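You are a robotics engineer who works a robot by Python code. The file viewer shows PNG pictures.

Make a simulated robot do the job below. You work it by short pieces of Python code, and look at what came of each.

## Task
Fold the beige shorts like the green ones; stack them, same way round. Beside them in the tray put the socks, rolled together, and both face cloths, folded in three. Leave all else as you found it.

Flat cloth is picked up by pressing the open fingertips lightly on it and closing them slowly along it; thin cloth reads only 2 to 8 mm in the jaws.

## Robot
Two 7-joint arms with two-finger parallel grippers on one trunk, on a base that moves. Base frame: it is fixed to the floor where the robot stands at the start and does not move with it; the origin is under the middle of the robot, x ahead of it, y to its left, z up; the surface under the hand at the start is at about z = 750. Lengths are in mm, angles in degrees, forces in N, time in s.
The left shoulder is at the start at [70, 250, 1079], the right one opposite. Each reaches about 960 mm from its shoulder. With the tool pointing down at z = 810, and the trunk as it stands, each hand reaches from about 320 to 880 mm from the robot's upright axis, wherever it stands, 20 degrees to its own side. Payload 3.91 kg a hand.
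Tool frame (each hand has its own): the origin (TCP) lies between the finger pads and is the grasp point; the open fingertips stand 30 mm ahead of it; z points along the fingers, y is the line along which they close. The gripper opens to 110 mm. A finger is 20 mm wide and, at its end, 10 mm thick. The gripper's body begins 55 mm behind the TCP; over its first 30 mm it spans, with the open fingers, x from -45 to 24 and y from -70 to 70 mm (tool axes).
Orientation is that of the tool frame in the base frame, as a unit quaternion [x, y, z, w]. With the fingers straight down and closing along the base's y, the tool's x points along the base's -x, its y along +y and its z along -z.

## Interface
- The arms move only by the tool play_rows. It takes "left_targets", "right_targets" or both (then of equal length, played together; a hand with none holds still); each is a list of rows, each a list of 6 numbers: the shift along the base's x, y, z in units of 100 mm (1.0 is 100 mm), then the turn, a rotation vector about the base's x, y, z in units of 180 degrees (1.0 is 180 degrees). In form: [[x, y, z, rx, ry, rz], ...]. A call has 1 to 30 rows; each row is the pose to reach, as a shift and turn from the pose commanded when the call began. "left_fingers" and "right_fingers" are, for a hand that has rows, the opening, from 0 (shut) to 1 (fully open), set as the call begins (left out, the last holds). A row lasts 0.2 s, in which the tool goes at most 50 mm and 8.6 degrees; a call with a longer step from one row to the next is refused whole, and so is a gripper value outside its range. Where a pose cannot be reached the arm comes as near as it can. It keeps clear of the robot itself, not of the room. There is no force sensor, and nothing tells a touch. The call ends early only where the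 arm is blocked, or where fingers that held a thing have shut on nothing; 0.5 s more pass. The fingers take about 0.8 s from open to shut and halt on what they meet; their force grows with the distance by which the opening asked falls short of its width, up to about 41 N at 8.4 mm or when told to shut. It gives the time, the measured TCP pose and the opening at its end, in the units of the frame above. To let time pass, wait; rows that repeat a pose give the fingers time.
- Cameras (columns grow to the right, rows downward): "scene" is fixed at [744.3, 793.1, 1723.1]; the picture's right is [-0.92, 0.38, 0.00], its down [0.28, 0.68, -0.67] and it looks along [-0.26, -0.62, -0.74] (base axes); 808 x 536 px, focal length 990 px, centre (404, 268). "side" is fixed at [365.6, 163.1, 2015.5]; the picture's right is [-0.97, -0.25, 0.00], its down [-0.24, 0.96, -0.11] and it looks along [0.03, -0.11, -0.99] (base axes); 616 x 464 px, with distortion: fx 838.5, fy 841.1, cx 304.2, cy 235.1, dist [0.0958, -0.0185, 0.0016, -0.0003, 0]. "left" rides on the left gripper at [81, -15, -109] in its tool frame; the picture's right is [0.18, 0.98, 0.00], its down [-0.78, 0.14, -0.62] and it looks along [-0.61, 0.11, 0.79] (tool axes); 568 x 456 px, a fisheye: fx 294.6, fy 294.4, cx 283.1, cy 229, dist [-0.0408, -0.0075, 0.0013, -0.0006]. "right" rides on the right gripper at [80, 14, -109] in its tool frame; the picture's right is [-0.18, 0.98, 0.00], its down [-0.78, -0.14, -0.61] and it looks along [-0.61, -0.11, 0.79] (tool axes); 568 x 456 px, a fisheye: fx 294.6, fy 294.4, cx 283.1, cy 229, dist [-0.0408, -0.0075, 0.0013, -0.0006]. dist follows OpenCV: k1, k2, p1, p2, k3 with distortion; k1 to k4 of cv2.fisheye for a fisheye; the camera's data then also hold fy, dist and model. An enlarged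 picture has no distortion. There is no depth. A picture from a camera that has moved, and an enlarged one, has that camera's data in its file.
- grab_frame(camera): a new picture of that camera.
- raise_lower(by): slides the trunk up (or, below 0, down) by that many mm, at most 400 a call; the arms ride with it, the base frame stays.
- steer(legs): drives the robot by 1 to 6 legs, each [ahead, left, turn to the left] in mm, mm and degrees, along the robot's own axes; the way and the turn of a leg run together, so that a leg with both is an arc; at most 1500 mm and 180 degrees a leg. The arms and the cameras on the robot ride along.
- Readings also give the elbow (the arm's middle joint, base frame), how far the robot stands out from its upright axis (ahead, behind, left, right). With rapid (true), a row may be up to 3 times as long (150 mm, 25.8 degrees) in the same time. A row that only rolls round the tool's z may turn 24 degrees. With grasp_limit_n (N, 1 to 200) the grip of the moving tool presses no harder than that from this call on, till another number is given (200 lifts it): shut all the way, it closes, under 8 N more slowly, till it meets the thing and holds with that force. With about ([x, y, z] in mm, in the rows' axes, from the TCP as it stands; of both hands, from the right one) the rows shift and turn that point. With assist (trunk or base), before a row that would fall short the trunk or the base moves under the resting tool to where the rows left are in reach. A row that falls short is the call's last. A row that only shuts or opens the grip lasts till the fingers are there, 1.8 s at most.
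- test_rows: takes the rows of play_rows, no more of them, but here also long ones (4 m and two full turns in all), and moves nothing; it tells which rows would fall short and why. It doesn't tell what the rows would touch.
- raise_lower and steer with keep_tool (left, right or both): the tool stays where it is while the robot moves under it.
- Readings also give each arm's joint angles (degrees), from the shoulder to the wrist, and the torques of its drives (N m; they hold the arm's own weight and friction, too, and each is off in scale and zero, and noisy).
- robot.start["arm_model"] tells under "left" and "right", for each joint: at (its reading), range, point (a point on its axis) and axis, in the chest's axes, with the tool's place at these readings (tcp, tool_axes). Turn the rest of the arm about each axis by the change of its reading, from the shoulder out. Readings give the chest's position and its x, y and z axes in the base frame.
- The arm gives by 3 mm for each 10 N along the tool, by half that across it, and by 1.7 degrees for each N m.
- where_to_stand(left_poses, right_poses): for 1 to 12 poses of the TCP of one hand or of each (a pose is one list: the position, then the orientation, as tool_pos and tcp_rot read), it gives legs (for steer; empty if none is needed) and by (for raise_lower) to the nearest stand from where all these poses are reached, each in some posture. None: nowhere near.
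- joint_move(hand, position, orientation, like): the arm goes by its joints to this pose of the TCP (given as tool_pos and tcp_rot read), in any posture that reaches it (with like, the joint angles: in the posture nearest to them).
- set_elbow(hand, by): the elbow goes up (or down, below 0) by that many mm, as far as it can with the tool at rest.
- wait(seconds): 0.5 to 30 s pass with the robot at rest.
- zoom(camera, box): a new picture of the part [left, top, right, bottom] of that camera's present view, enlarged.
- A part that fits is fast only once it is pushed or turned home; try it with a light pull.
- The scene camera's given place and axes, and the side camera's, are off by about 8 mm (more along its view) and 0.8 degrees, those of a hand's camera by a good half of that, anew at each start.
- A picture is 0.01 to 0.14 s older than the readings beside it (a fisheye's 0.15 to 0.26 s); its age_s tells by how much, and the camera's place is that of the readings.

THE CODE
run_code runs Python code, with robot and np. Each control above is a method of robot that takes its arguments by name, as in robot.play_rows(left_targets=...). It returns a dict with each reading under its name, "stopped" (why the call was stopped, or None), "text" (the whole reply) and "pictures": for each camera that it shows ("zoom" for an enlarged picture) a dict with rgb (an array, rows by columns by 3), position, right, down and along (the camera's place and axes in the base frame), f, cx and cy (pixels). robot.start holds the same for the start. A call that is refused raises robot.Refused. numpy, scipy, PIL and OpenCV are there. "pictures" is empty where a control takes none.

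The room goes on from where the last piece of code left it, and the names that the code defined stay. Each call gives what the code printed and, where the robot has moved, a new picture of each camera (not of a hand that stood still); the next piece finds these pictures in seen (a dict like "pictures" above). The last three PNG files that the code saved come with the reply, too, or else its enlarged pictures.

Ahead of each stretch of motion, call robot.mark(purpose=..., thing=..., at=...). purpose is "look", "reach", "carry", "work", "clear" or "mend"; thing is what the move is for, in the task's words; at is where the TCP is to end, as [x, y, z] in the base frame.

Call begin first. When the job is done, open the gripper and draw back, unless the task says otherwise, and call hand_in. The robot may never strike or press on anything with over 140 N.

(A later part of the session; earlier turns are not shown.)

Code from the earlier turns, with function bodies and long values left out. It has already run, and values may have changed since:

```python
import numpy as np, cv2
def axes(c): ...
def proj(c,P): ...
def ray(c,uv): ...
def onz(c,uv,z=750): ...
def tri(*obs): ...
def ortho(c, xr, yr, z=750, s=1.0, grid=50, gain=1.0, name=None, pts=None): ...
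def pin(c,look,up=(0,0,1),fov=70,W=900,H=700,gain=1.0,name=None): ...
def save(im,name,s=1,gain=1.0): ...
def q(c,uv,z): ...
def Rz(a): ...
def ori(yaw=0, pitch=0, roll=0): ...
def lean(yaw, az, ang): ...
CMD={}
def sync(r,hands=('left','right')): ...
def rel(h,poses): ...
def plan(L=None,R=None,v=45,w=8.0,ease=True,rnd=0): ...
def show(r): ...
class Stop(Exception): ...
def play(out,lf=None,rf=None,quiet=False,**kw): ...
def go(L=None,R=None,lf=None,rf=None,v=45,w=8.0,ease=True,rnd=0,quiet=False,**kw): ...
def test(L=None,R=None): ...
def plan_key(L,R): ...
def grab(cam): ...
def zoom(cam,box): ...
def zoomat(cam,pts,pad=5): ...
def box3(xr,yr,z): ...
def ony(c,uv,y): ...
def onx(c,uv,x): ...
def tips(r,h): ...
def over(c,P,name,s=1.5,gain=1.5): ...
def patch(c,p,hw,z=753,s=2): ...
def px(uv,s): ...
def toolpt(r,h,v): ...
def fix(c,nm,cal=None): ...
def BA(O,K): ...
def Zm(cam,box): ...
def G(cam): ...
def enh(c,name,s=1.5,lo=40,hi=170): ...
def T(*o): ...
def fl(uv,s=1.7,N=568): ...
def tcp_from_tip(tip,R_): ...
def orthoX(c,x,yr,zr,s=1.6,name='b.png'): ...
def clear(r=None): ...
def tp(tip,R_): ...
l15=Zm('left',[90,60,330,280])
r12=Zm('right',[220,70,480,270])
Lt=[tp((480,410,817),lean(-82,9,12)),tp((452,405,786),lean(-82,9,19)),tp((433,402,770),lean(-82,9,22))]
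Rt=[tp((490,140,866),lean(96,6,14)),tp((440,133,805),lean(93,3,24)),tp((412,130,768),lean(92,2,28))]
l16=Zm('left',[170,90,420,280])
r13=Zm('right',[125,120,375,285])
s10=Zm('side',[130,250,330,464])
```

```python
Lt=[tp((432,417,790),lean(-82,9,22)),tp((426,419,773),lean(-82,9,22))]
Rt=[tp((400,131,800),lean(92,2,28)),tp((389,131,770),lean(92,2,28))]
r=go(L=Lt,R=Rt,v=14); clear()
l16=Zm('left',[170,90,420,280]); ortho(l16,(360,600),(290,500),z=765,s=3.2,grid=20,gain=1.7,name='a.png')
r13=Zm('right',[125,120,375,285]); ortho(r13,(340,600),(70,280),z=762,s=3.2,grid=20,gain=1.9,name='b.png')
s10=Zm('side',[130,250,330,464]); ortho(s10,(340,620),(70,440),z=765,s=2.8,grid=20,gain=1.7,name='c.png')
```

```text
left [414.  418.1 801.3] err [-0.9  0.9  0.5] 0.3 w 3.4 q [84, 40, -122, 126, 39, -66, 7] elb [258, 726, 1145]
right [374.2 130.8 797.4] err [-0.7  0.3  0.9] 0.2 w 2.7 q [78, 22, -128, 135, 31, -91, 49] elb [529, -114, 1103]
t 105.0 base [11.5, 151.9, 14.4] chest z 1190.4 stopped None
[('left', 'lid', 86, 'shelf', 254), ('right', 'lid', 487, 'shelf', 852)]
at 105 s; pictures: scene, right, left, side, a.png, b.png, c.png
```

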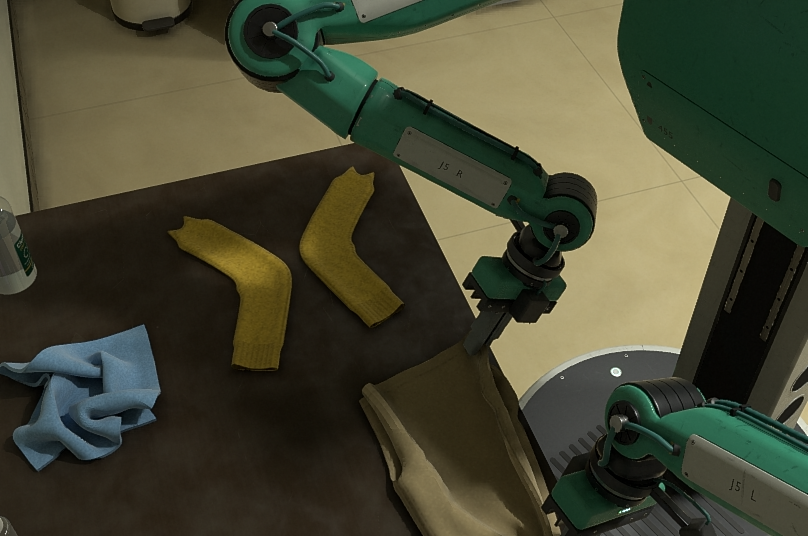

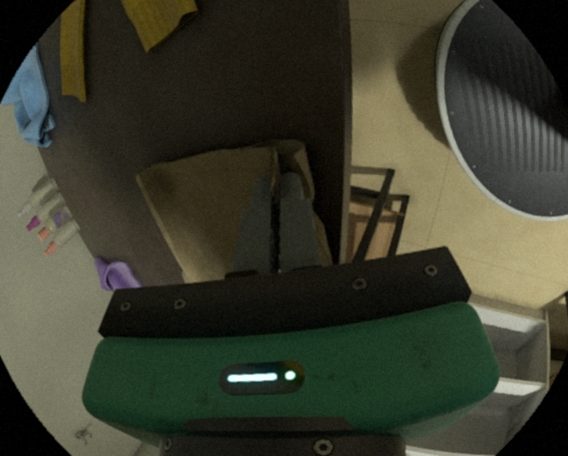

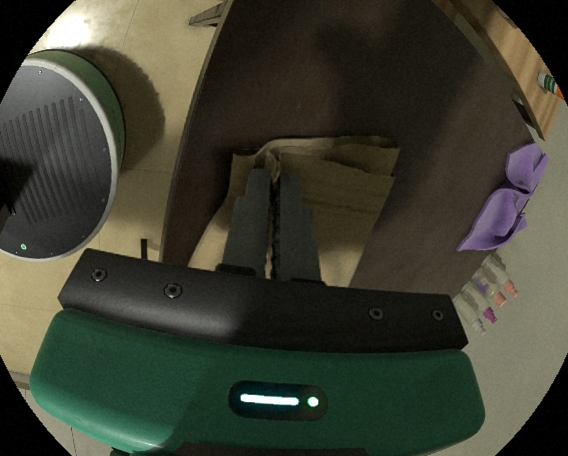

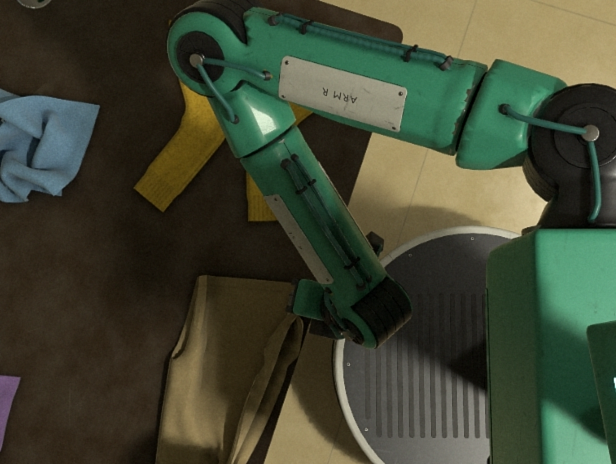

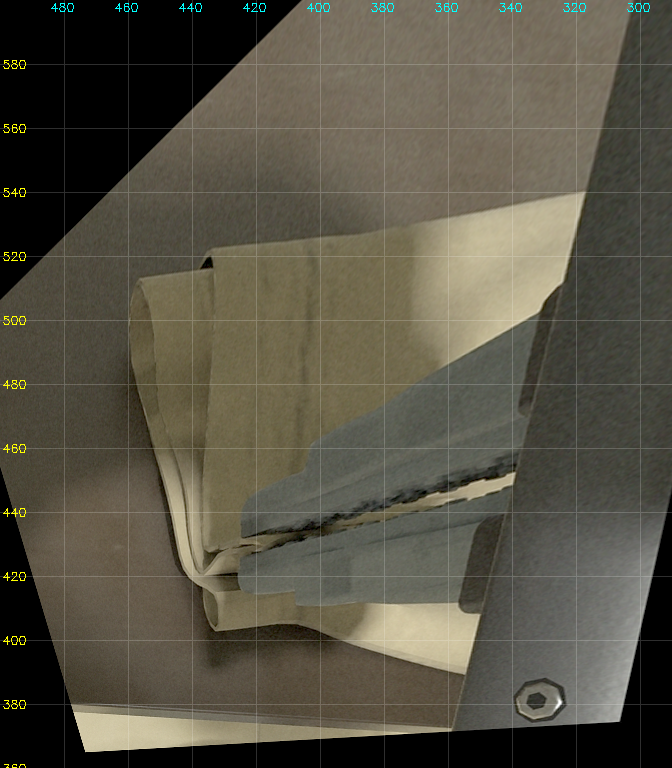

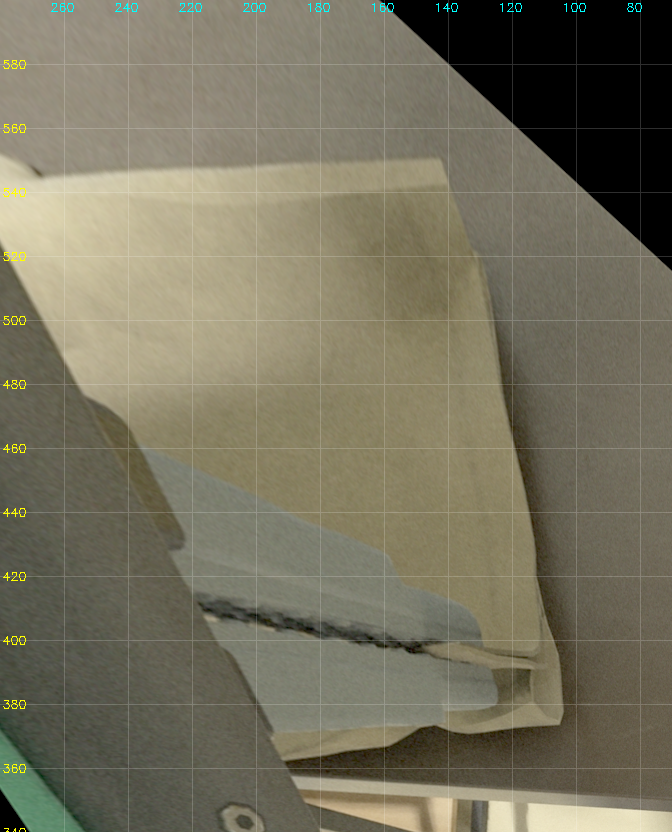

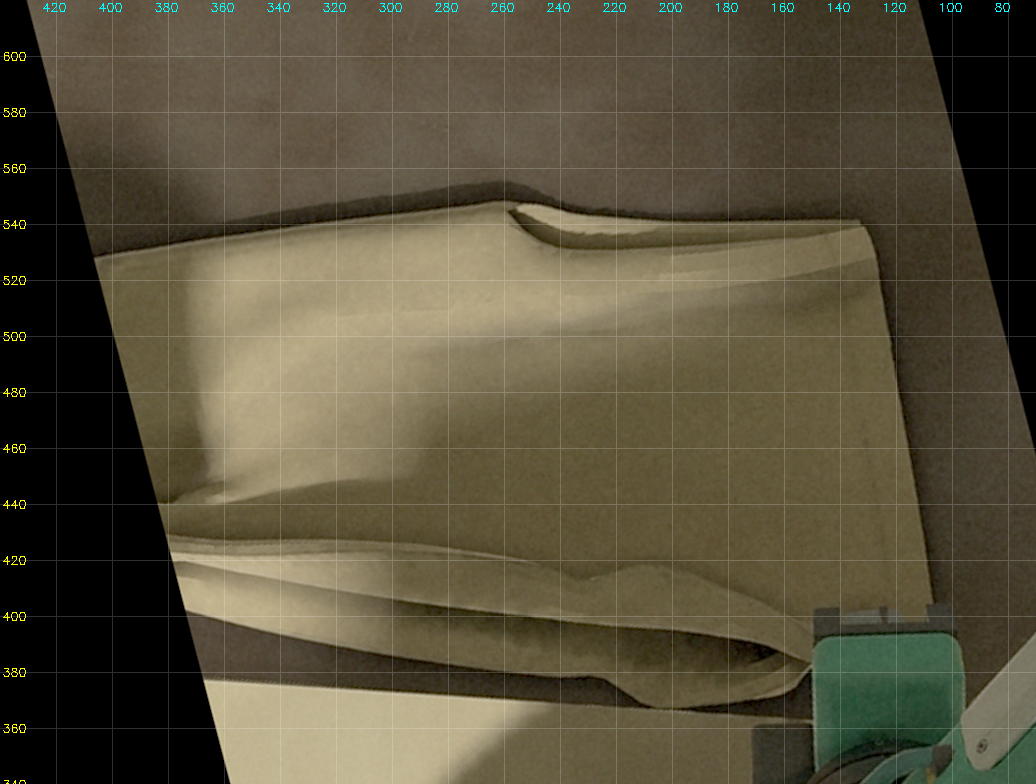

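```python
RLn=lean(-82,9,30); RRn=lean(92,2,38)
r=go(L=[tp((424,411,773),RLn)],R=[tp((390,138,770),RRn)],v=10,w=5); clear()
s10=Zm('side',[130,250,330,464]); ortho(s10,(340,620),(70,440),z=765,s=2.4,grid=20,gain=1.7,name='c.png')
```

```text
left [408.3 409.8 799.8] err [-0.9  1.1  0.8] 0.2 w 3.4 q [80, 40, -122, 128, 26, -71, 13] elb [256, 724, 1125]
right [371.7 138.1 794.5] err [0.2 0.7 0.9] 0.3 w 2.7 q [76, 17, -132, 134, 24, -101, 55] elb [526, -76, 1083]
t 106.0 base [11.5, 151.9, 14.4] chest z 1190.4 stopped None
[('left', 'lid', 75, 'shelf', 256), ('right', 'lid', 484, 'shelf', 847)]
at 106 s; pictures: scene, right, left, side, c.png
```

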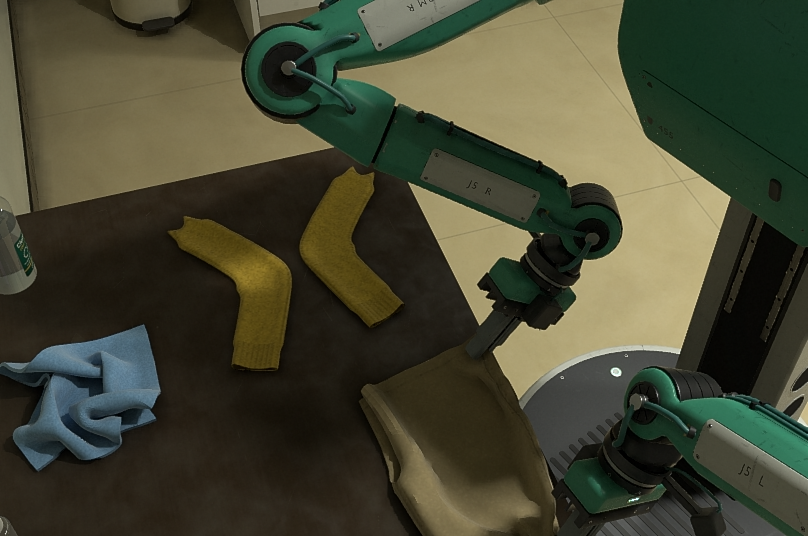

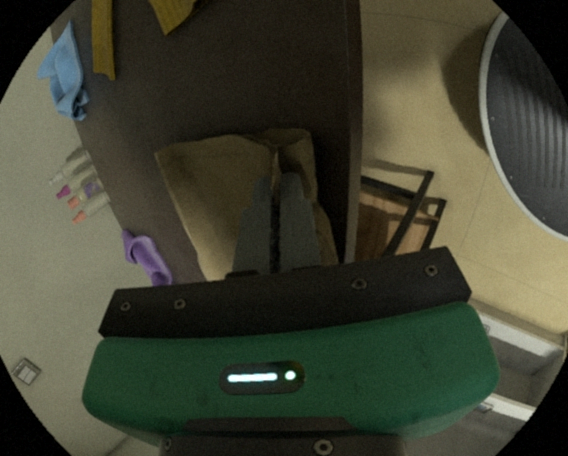

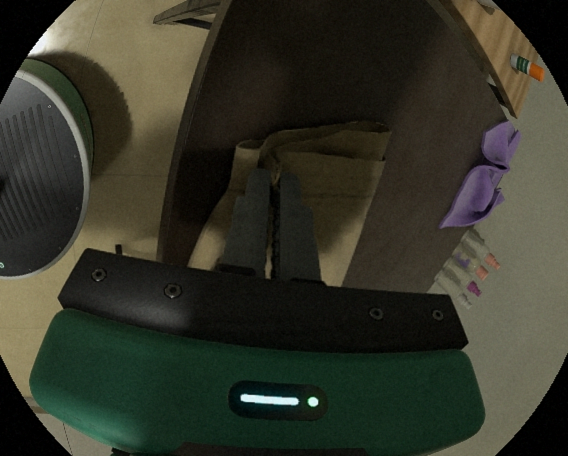

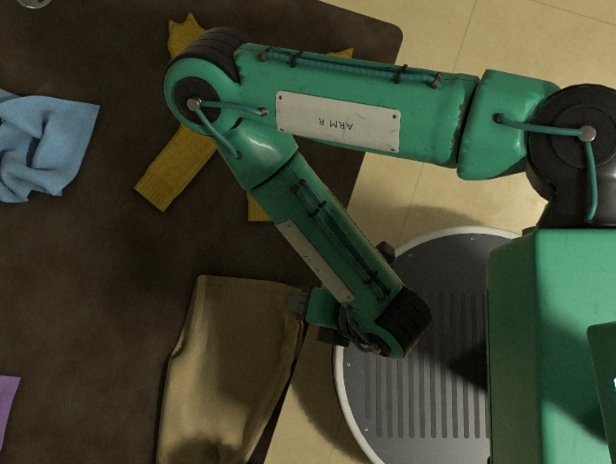

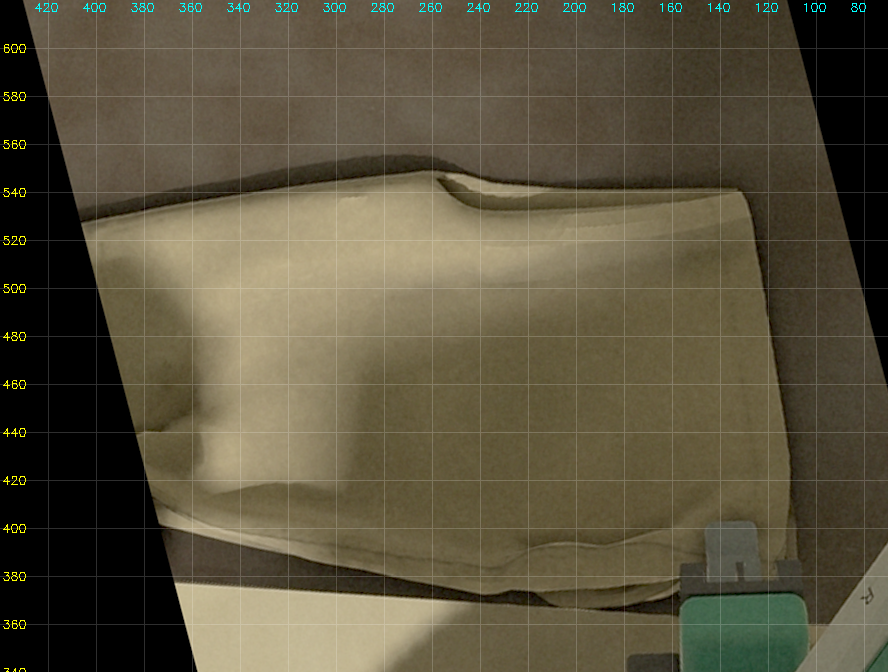

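```python
robot.mark(purpose='clear',thing='beige shorts',at=[385,410,850])
pL,pR=CMD['left'][0],CMD['right'][0]
r=go(L=[pL+[0,0,4]],R=[pR+[0,0,4]],lf=0.2,rf=0.2,quiet=True)
robot.mark(purpose='reach',thing='beige shorts',at=[465,437,890])
Lt=[pL-RLn.apply([0,0,45])+[0,0,8],([430,425,885],lean(-45,9,12)),([465,437,890],ori(5))]
Rt=[pR-RRn.apply([0,0,45])+[0,0,8],([400,60,910],lean(90,2,15)),([470,-30,960],ori(90,15))]
r=go(L=Lt,R=Rt,v=[25,44,44],rnd=1); clear()
```

```text
left [407.3 415.5 863.8] err [-57.7 -21.5 -26.2] 72.5 w 22.3 q [86, 43, -114, 132, 46, -74, 20] elb [244, 738, 1159]
right [359.6 116.3 857.8] err [-110.4  146.3 -102.2] 35.0 w 21.6 q [81, 22, -125, 144, 34, -101, 53] elb [533, -112, 1122]
t 108.9 base [11.5, 151.9, 14.4] chest z 1190.4 stopped None
t: 108.9
left_tool_pos: [407.3, 415.5, 863.8]
left_tcp_rot: [0.525, 0.83, 0.133, 0.132]
left_gripper_width: 22.3
left_joint angles: [85.5, 42.8, -113.6, 131.5, 46.3, -74.3, 19.9]
left_joint torques: [18.72, 0.37, 6.66, 3.35, -0.17, -0.08, 0.19]
left_elbow: [244.1, 738.2, 1159.1]
right_tool_pos: [359.6, 116.3, 857.8]
right_tcp_rot: [0.687, -0.673, 0.191, -0.198]
right_gripper_width: 21.6
right_joint angles: [81.2, 22.4, -124.8, 144.1, 33.7, -101.4, 52.8]
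right_joint torques: [25.39, -2.54, 2.39, 5.11, -0.65, 0.22, 0.2]
right_elbow: [533.0, -112.1, 1122.0]
right hand out of reach, approached as far as the arm can: row 5 (row 5: joint 4 at its end (1 is at the shoulder); short by 23.0 mm and 4.
Traceback (most recent call last):
  File "code62", line 8, in <module>
    r=go(L=Lt,R=Rt,v=[25,44,44],rnd=1); clear()
Stop: None
at 109 s; pictures: scene, right, left, side
```

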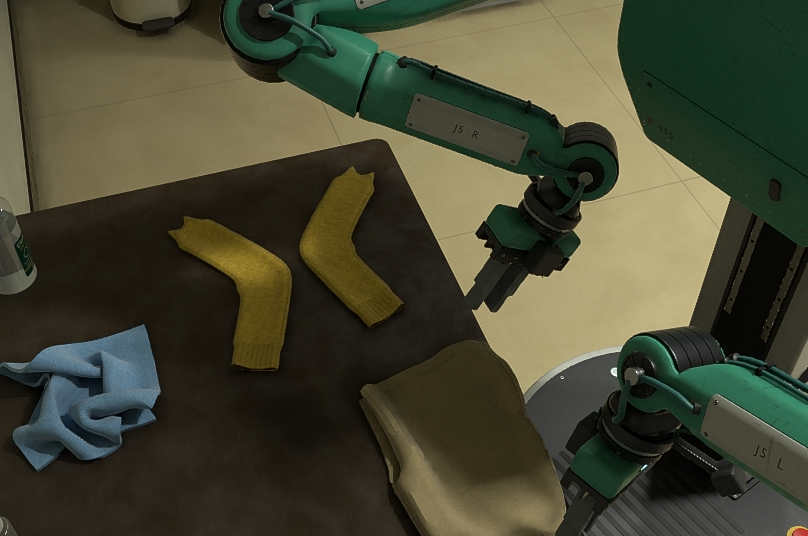

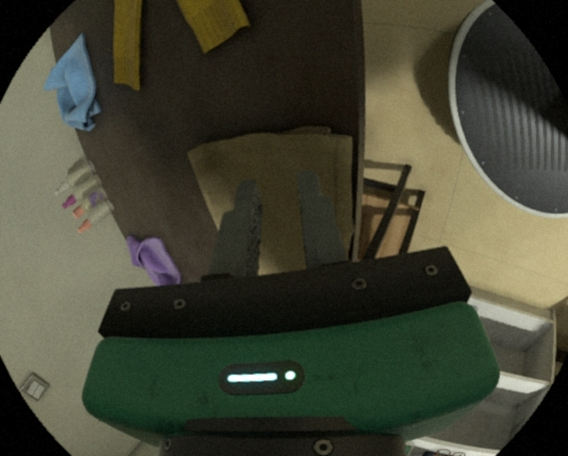

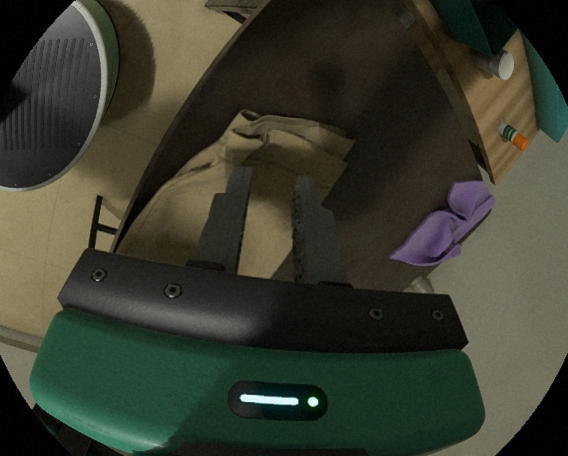

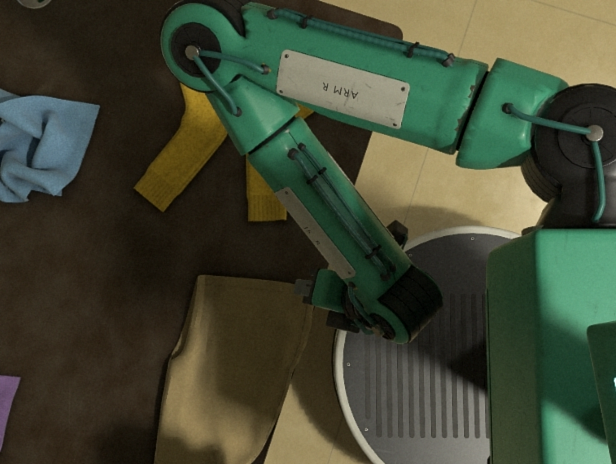

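```python
def go(L=None,R=None,lf=None,rf=None,v=45,w=8.0,ease=True,rnd=0,quiet=False,check=True,**kw):
    out=plan(L,R,v,w,ease,rnd)
    if check:
        N=len(next(iter(out.values()))); idx=sorted(set(np.linspace(0,N-1,min(N,30)).round().astype(int)))
        t=robot.test_rows(**{h+'_targets':rel(h,[ps[i] for i in idx]) for h,ps in out.items()})
        if 'every row is in reach' not in t['text']:
            print(t['text'][:900]); raise Stop('test')
    return play(out,lf,rf,quiet,**kw)
Lt=[([440,427,885],lean(-35,9,10)),([465,437,890],ori(5))]
Rt=[([450,85,905],lean(90,2,10)),([545,-10,950],ori(100,12))]
r=go(L=Lt,R=Rt,lf=0.66,v=44,rnd=1); clear()
l17=Zm('left',[130,40,400,260]); ortho(l17,(340,600),(290,500),z=765,s=3.6,grid=20,gain=1.7,name='a.png')
s11=Zm('side',[130,250,330,464]); ortho(s11,(340,620),(70,440),z=765,s=2.4,grid=20,gain=1.7,name='b.png')
```

```text
left [464.6 435.6 890. ] err [-0.4 -1.4  0. ] 0.3 w 72.7 q [84, 42, -100, 113, 80, -79, 63] elb [251, 732, 1155]
right [545.7 -10.3 949. ] err [ 0.7 -0.3 -1. ] 0.4 w 21.6 q [102, 67, -113, 121, 95, -67, -34] elb [398, -378, 1219]
t 112.2 base [11.5, 151.9, 14.4] chest z 1190.7 stopped None
[('left', 'lid', 131, 'shelf', 248), ('right', 'lid', 704, 'shelf', 1049)]
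at 112 s; pictures: scene, right, left, side, a.png, b.png
```

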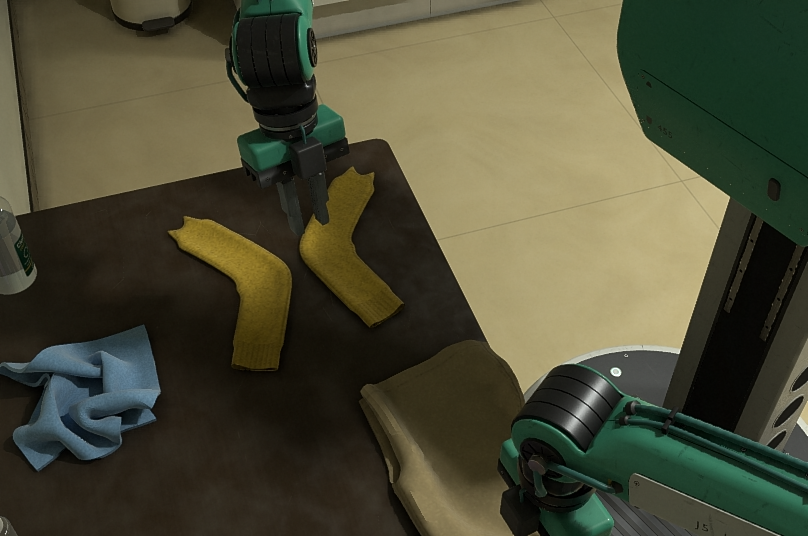

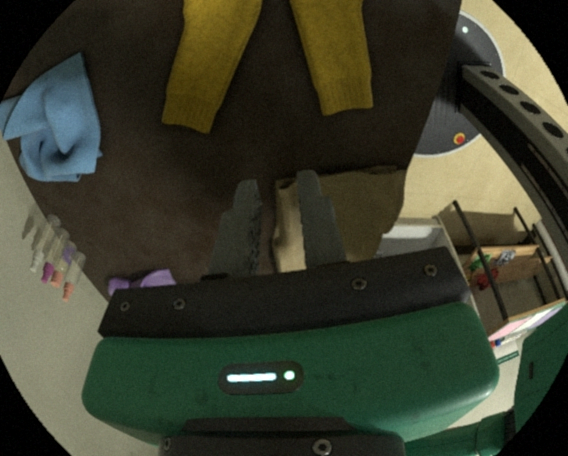

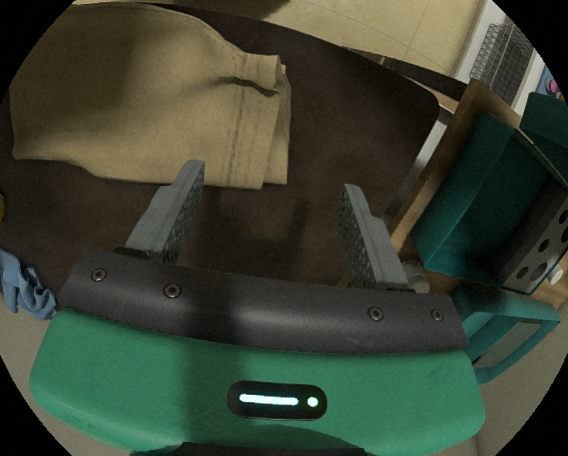

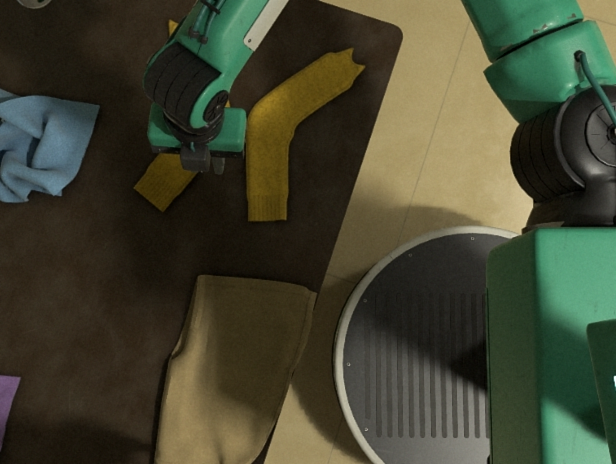

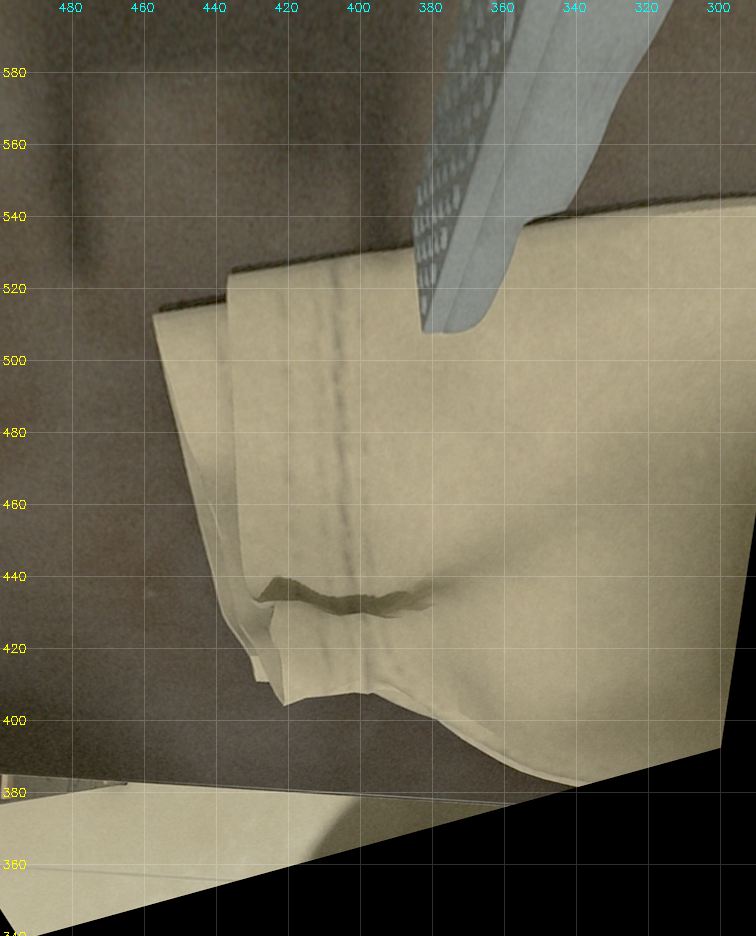

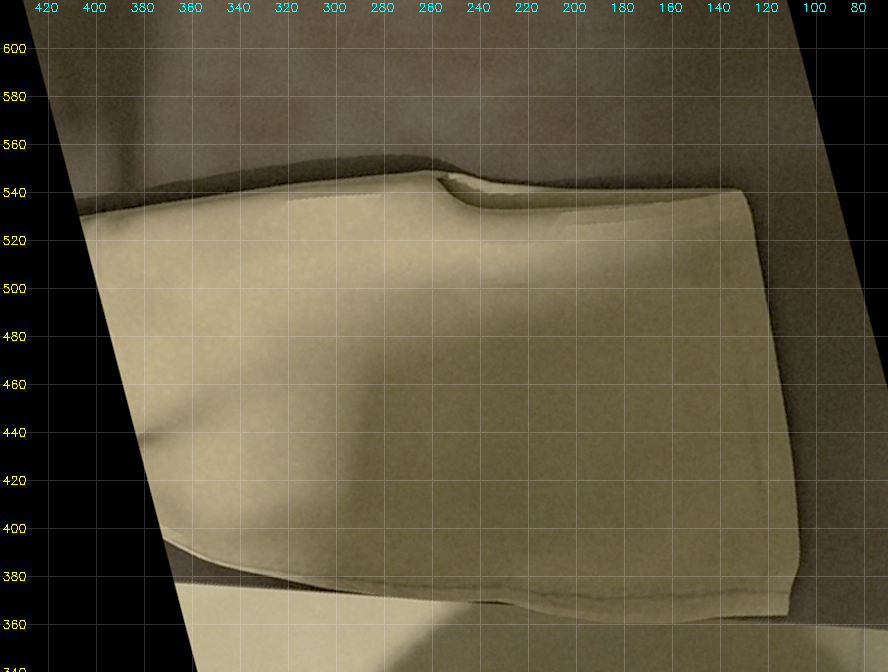

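```python
Rw=lean(8,-82,4)
robot.mark(purpose='reach',thing='beige shorts',at=[468,433,783])
r=go(L=[([468,434,830],Rw),[468,434,783]],lf=0.56,v=[35,22]); clear()
l18=Zm('left',[150,90,400,270]); enh(l18,'a.png',1.3,5,170)
```

```text
left [467.8 433.  783.8] err [-0.2 -1.   0.8] 0.2 w 61.7 q [74, 40, -103, 105, 73, -68, 63] elb [249, 722, 1098]
right [545.5 -10.3 949.2] err [ 0.5 -0.3 -0.8] 0.4 w 21.6 q [102, 67, -113, 121, 94, -67, -34] elb [398, -378, 1220]
t 113.6 base [11.5, 152.0, 14.4] chest z 1191.3 stopped None
[('left', 'lid', 54, 'shelf', 258), ('right', 'lid', 704, 'shelf', 1050)]
at 114 s; pictures: scene, left, side, a.png
```

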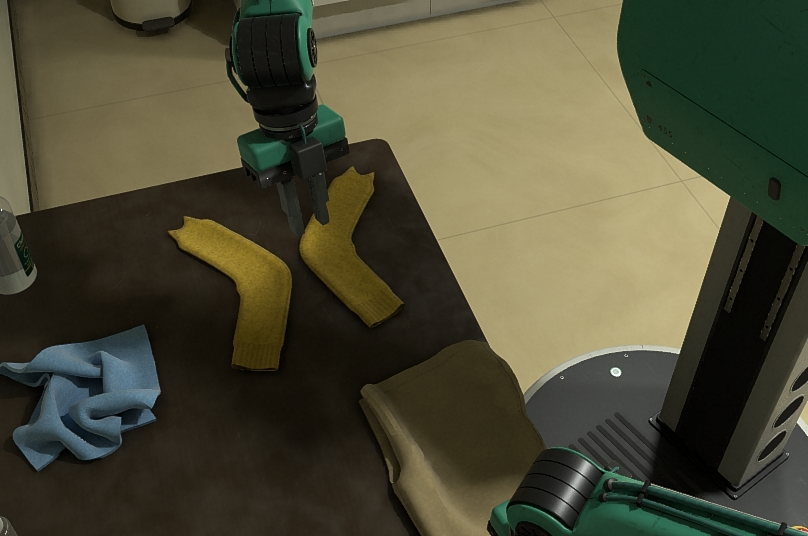

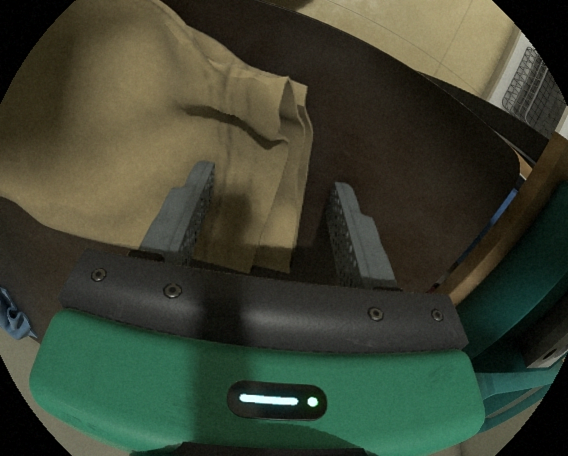

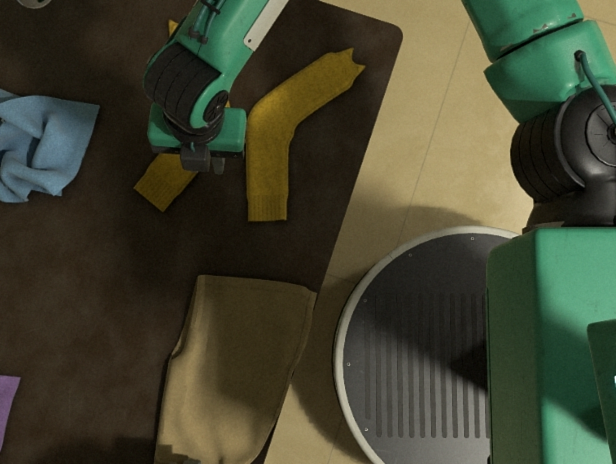

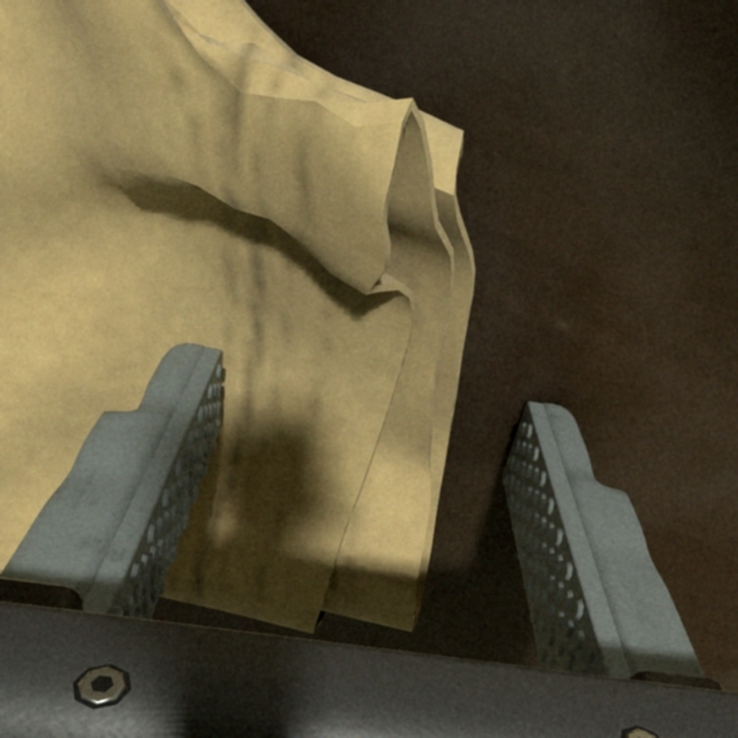

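```python
r=robot.set_elbow(hand='left',by=110); show(r); clear()
p=CMD['left'][0]; d=np.array([0.139,-0.99,0])
out={'left':[(p+d*s+[0,0,dz],Rw) for s,dz in ((2,-1),(7,-1.5),(12,-2),(17,-2),(20,-2),(20,-2))]}
r=play(out,lf=0,grasp_limit_n=35); clear()
l18=Zm('left',[150,90,400,270]); enh(l18,'a.png',1.3,5,170)
l19=Zm('left',[470,60,568,300]); save(l19,'b.png',gain=1.6)
```

```text
left [467.7 433.1 783.7] err [-0.3 -0.9  0.7] 0.2 w 61.7 q [96, 30, -133, 106, 85, -46, 68] elb [308, 683, 1214]
right [545.8  -9.9 949.4] err [ 0.8  0.1 -0.6] 0.4 w 21.6 q [102, 67, -113, 121, 95, -67, -34] elb [398, -378, 1219]
t 115.0 base [11.5, 151.9, 14.4] chest z 1190.0 stopped None
[('left', 'lid', 54, 'shelf', 258), ('right', 'lid', 704, 'shelf', 1050)]
left [471.4 412.2 784.5] err [ 0.6 -2.   3.5] 0.3 w 5.5 q [91, 31, -126, 105, 83, -52, 69] elb [306, 686, 1185]
right [545.5 -10.6 949.2] err [ 0.5 -0.6 -0.8] 0.4 w 21.6 q [104, 66, -115, 121, 95, -66, -34] elb [398, -377, 1223]
t 117.0 base [11.5, 151.9, 14.4] chest z 1189.6 stopped None
[('left', 'lid', 108, 'shelf', 294), ('right', 'lid', 704, 'shelf', 1050)]
at 117 s; pictures: scene, left, side, a.png, b.png
```

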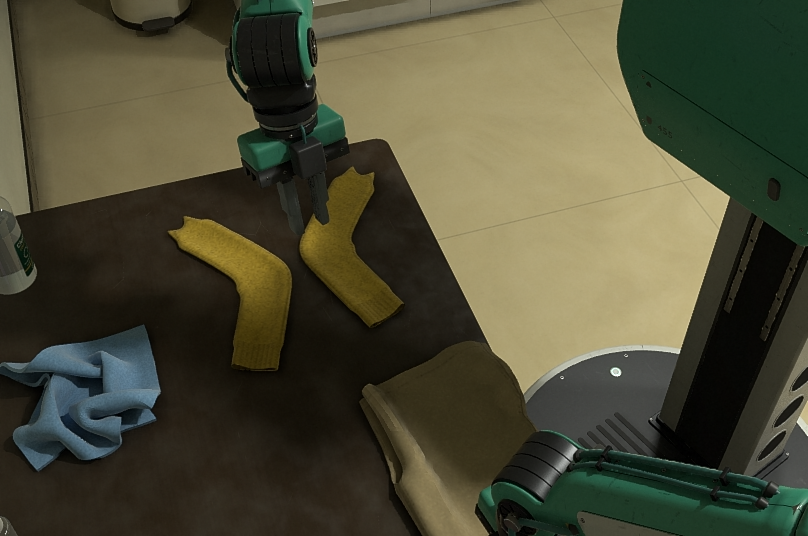

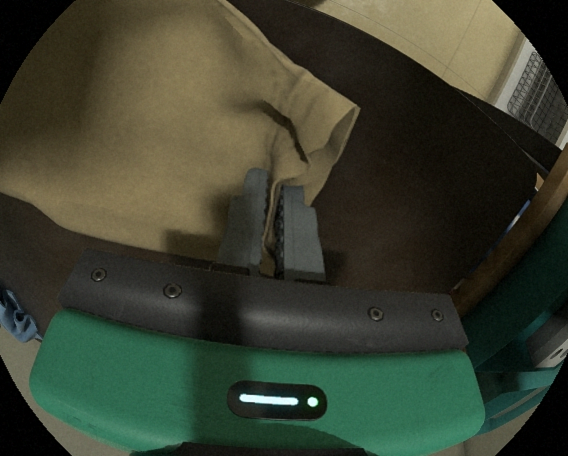

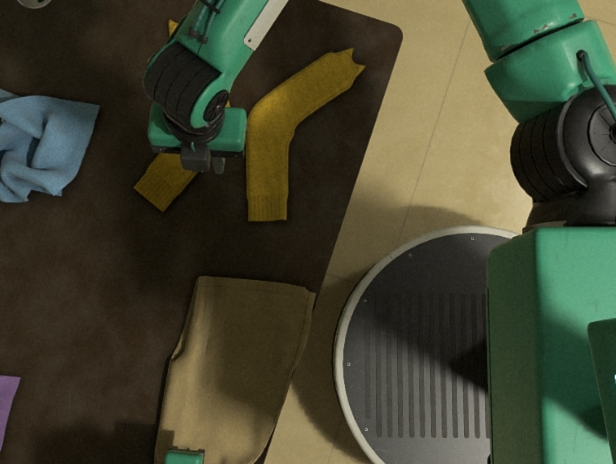

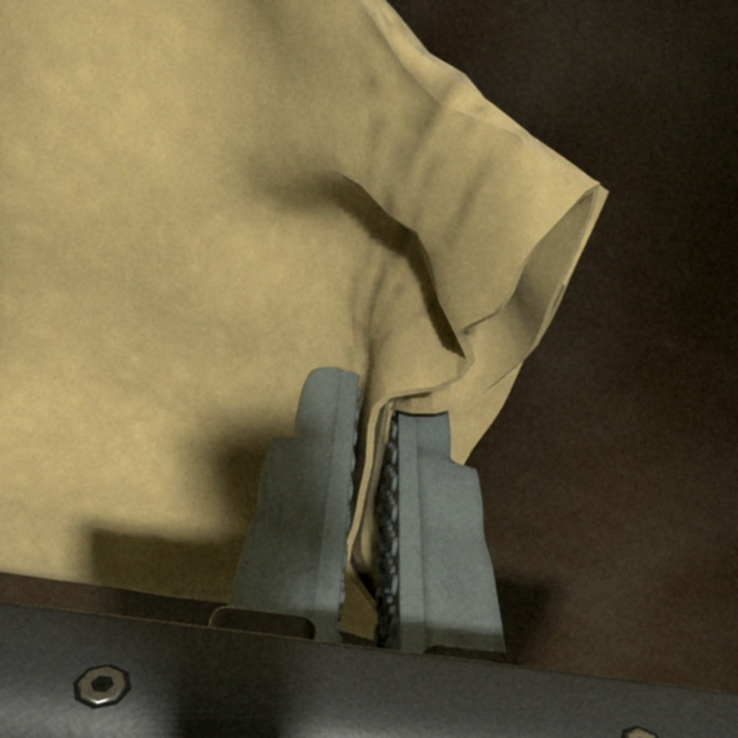

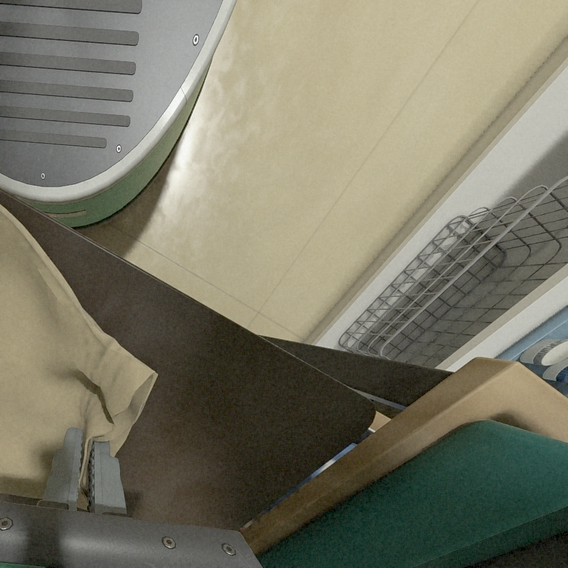

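```python
a_=np.array([0.144,-0.9896,0]); t0=np.array([471,411,0.])
def arc(s,z,ln): return tp(t0+a_*s+[0,0,z],lean(8.3,98.3,ln))
robot.mark(purpose='work',thing='beige shorts',at=[513,92,805])
r=go(L=[arc(8,785,-3),arc(35,825,2),arc(90,868,10),arc(150,885,18)],v=26,rnd=1); clear()
r14=Zm('right',[230,130,430,290]); enh(r14,'a.png',1.5,5,150)
c10=Zm('scene',[330,300,600,536]); enh(c10,'b.png',1.3,5,130)
```

```text
left [493.5 252.6 914. ] err [-0.4 -0.8  0.5] 0.2 w 5.0 q [103, 2, -118, 98, 98, -80, 84] elb [396, 506, 1268]
right [545.9 -10.4 949.2] err [ 0.9 -0.4 -0.8] 0.4 w 21.6 q [104, 66, -115, 121, 95, -66, -34] elb [398, -377, 1224]
t 120.1 base [11.5, 151.9, 14.4] chest z 1189.9 stopped None
[('left', 'lid', 290, 'shelf', 476), ('right', 'lid', 704, 'shelf', 1050)]
at 120 s; pictures: scene, left, side, a.png, b.png
```

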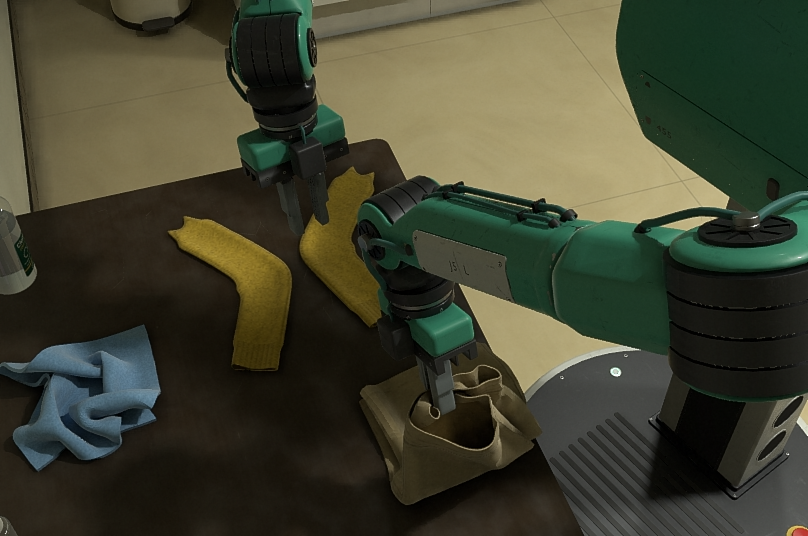

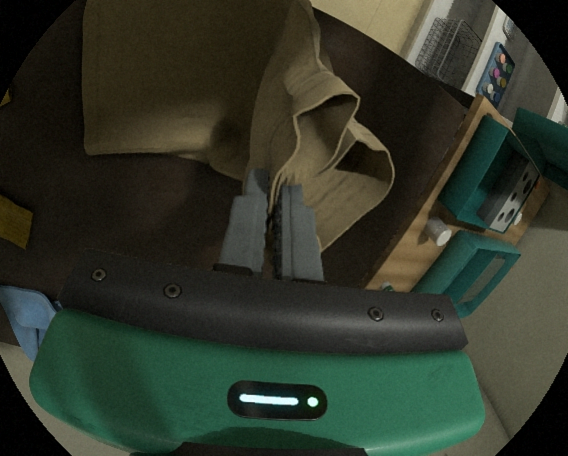

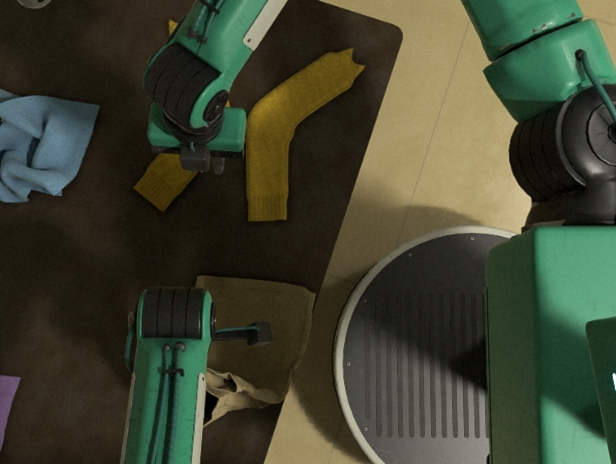

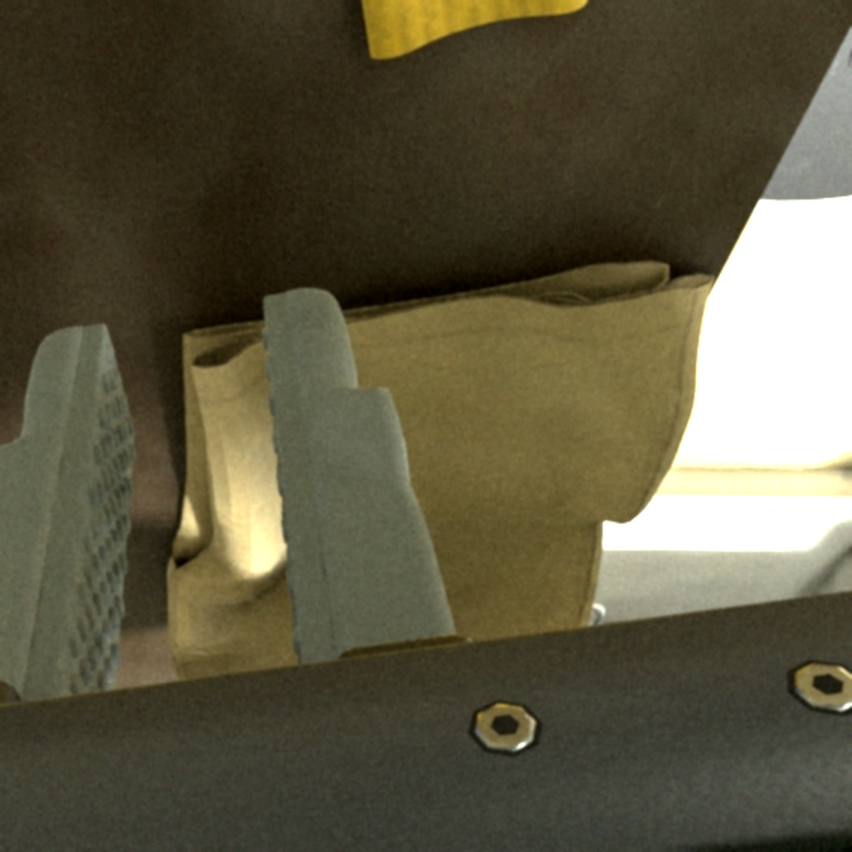

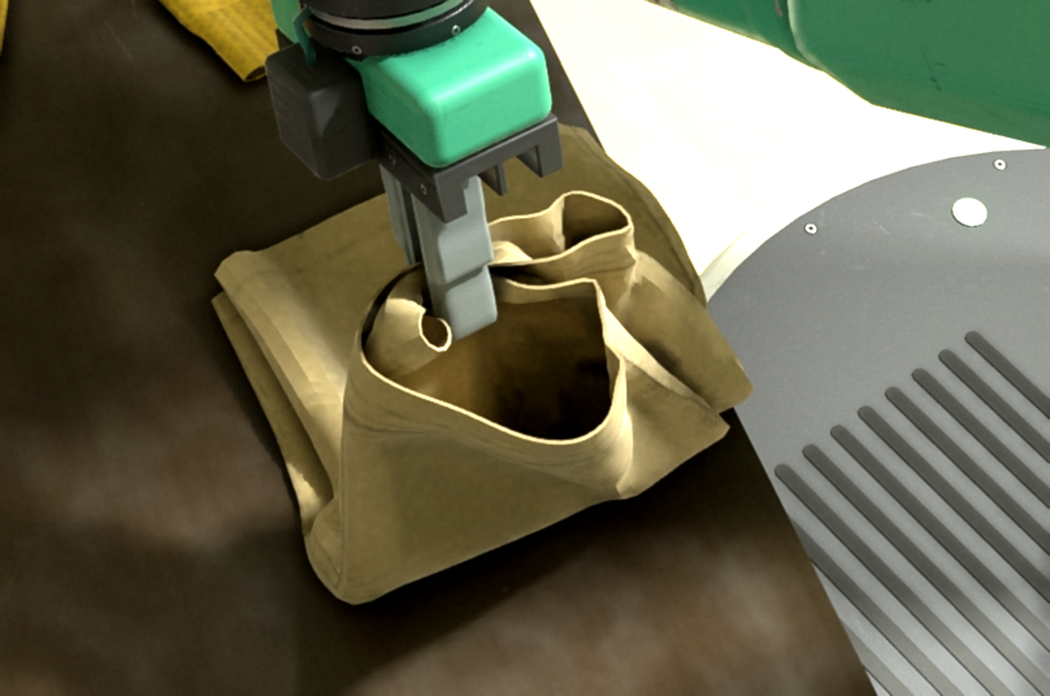

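```python
r=go(L=[arc(215,868,25),arc(270,825,32),arc(303,780,36)],R=[([560,-70,975],ori(100,16))],v=24,rnd=1); clear()
s12=Zm('side',[130,220,330,420]); ortho(s12,(340,620),(30,340),z=775,s=3,grid=20,gain=1.7,name='a.png')
c10=Zm('scene',[310,290,600,536]); enh(c10,'b.png',1.3,5,130)
```

```text
left hand would fall short: row 9, 10 (row 9: the arm would meet the robot's body; short by 6.0 mm and 0.0 degrees; no clear posture reaches the last pose from here; it does with the base -71.0 mm ahead and -71.0 to the left; it does with the tool turned by [-30.0, -4.0, 0.0] degrees about the base axes; with assist the robot looks for a place from which the rows are in reach)
Traceback (most recent call last):
  File "code67", line 2, in <module>
    r=go(L=[arc(215,868,25),arc(270,825,32),arc(303,780,36)],R=[([560,-70,975],ori(100,16))],v=24,rnd=1); clear()
  File "code63", line 8, in go
    print(t['text'][:900]); raise Stop('test')
                            ^^^^^^^^^^^^^^^^^^
Stop: test
at 120 s; pictures: scene, side
```

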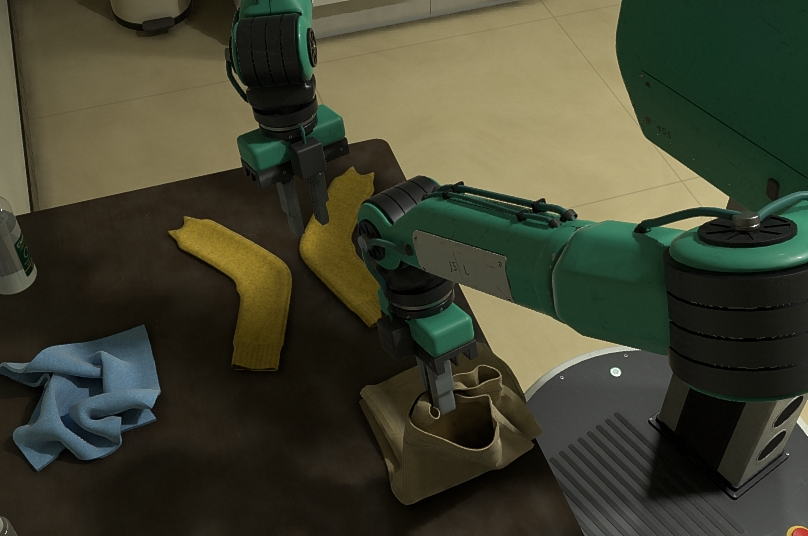

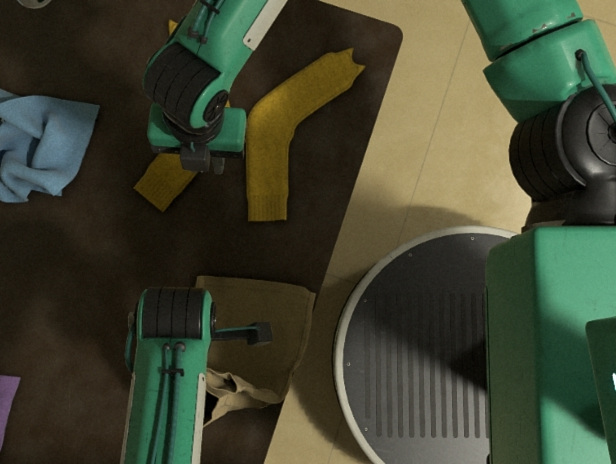

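```python
r=go(L=[arc(215,868,24),arc(270,825,30),arc(303,780,33)],R=[([580,-130,975],ori(90,16)),([600,-220,990],ori(85,25)),([610,-250,1000],ori(85,28))],v=[36,30,22],rnd=1); clear()
s12=Zm('side',[130,220,330,420]); ortho(s12,(340,620),(30,340),z=775,s=3,grid=20,gain=1.7,name='a.png')
c10=Zm('scene',[310,290,600,536]); enh(c10,'b.png',1.3,5,130)
```

```text
left hand would fall short: row 11 (row 11: the arm would meet the robot's body; short by 10.0 mm and 0.0 degrees; the last pose is in reach with the trunk moved by -300.0 mm; with assist the robot looks for a place from which the rows are in reach)
Traceback (most recent call last):
  File "code68", line 2, in <module>
    r=go(L=[arc(215,868,24),arc(270,825,30),arc(303,780,33)],R=[([580,-130,975],ori(90,16)),([600,-220,990],ori(85,25)),([610,-250,1000],ori(85,28))],v=[36,30,22],rnd=1); clear()
  File "code63", line 8, in go
    print(t['text'][:900]); raise Stop('test')
                            ^^^^^^^^^^^^^^^^^^
Stop: test
at 120 s; pictures: scene, side
```

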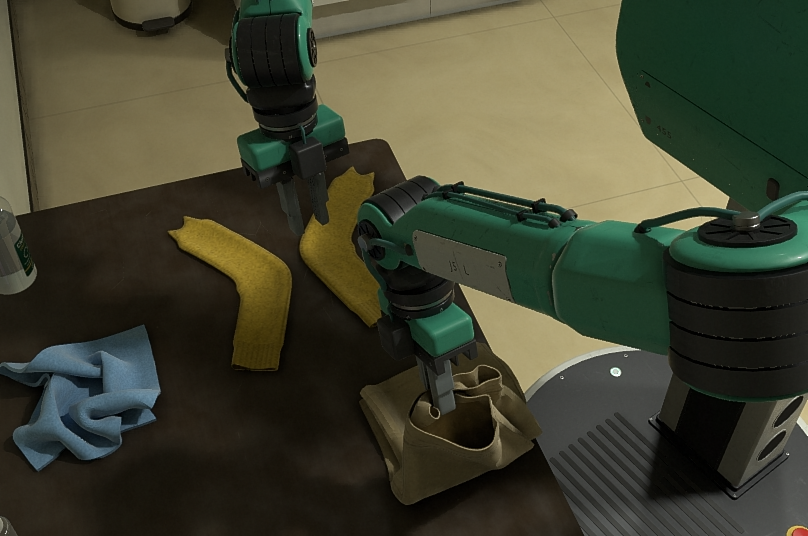

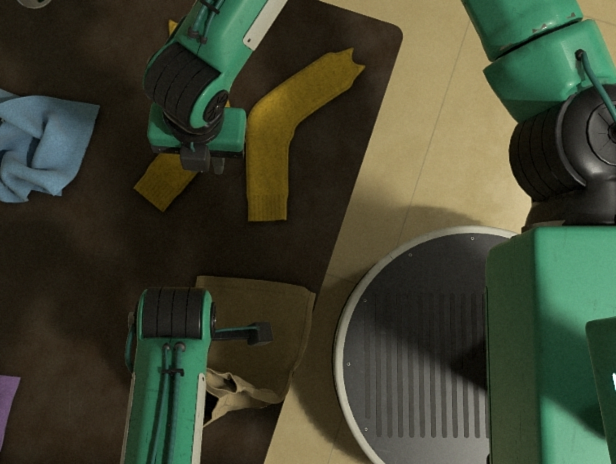

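```python
r=go(L=[arc(215,868,22),arc(270,825,24),arc(303,780,24)],R=[([580,-130,975],ori(90,16)),([600,-200,990],ori(85,25)),([610,-230,1000],ori(85,28))],v=[36,30,22],rnd=1); clear()
s12=Zm('side',[130,220,330,420]); ortho(s12,(340,620),(30,340),z=775,s=3,grid=20,gain=1.7,name='a.png')
c10=Zm('scene',[310,290,600,536]); enh(c10,'b.png',1.3,5,130)
```

```text
left [515.8  98.9 807.3] err [-0.6 -0.2 -0.1] 0.3 w 5.0 q [81, -21, -115, 65, 88, -91, 82] elb [404, 345, 1127]
right [ 610.9 -230.8  998.8] err [ 0.9 -0.8 -1.2] 0.3 w 21.6 q [105, 91, -108, 101, 114, -74, -64] elb [256, -456, 1188]
t 122.8 base [11.5, 151.9, 14.4] chest z 1190.4 stopped None
[('left', 'lid', 296, 'shelf', 572), ('right', 'lid', 735, 'shelf', 1056)]
at 123 s; pictures: scene, right, left, side, a.png, b.png
```

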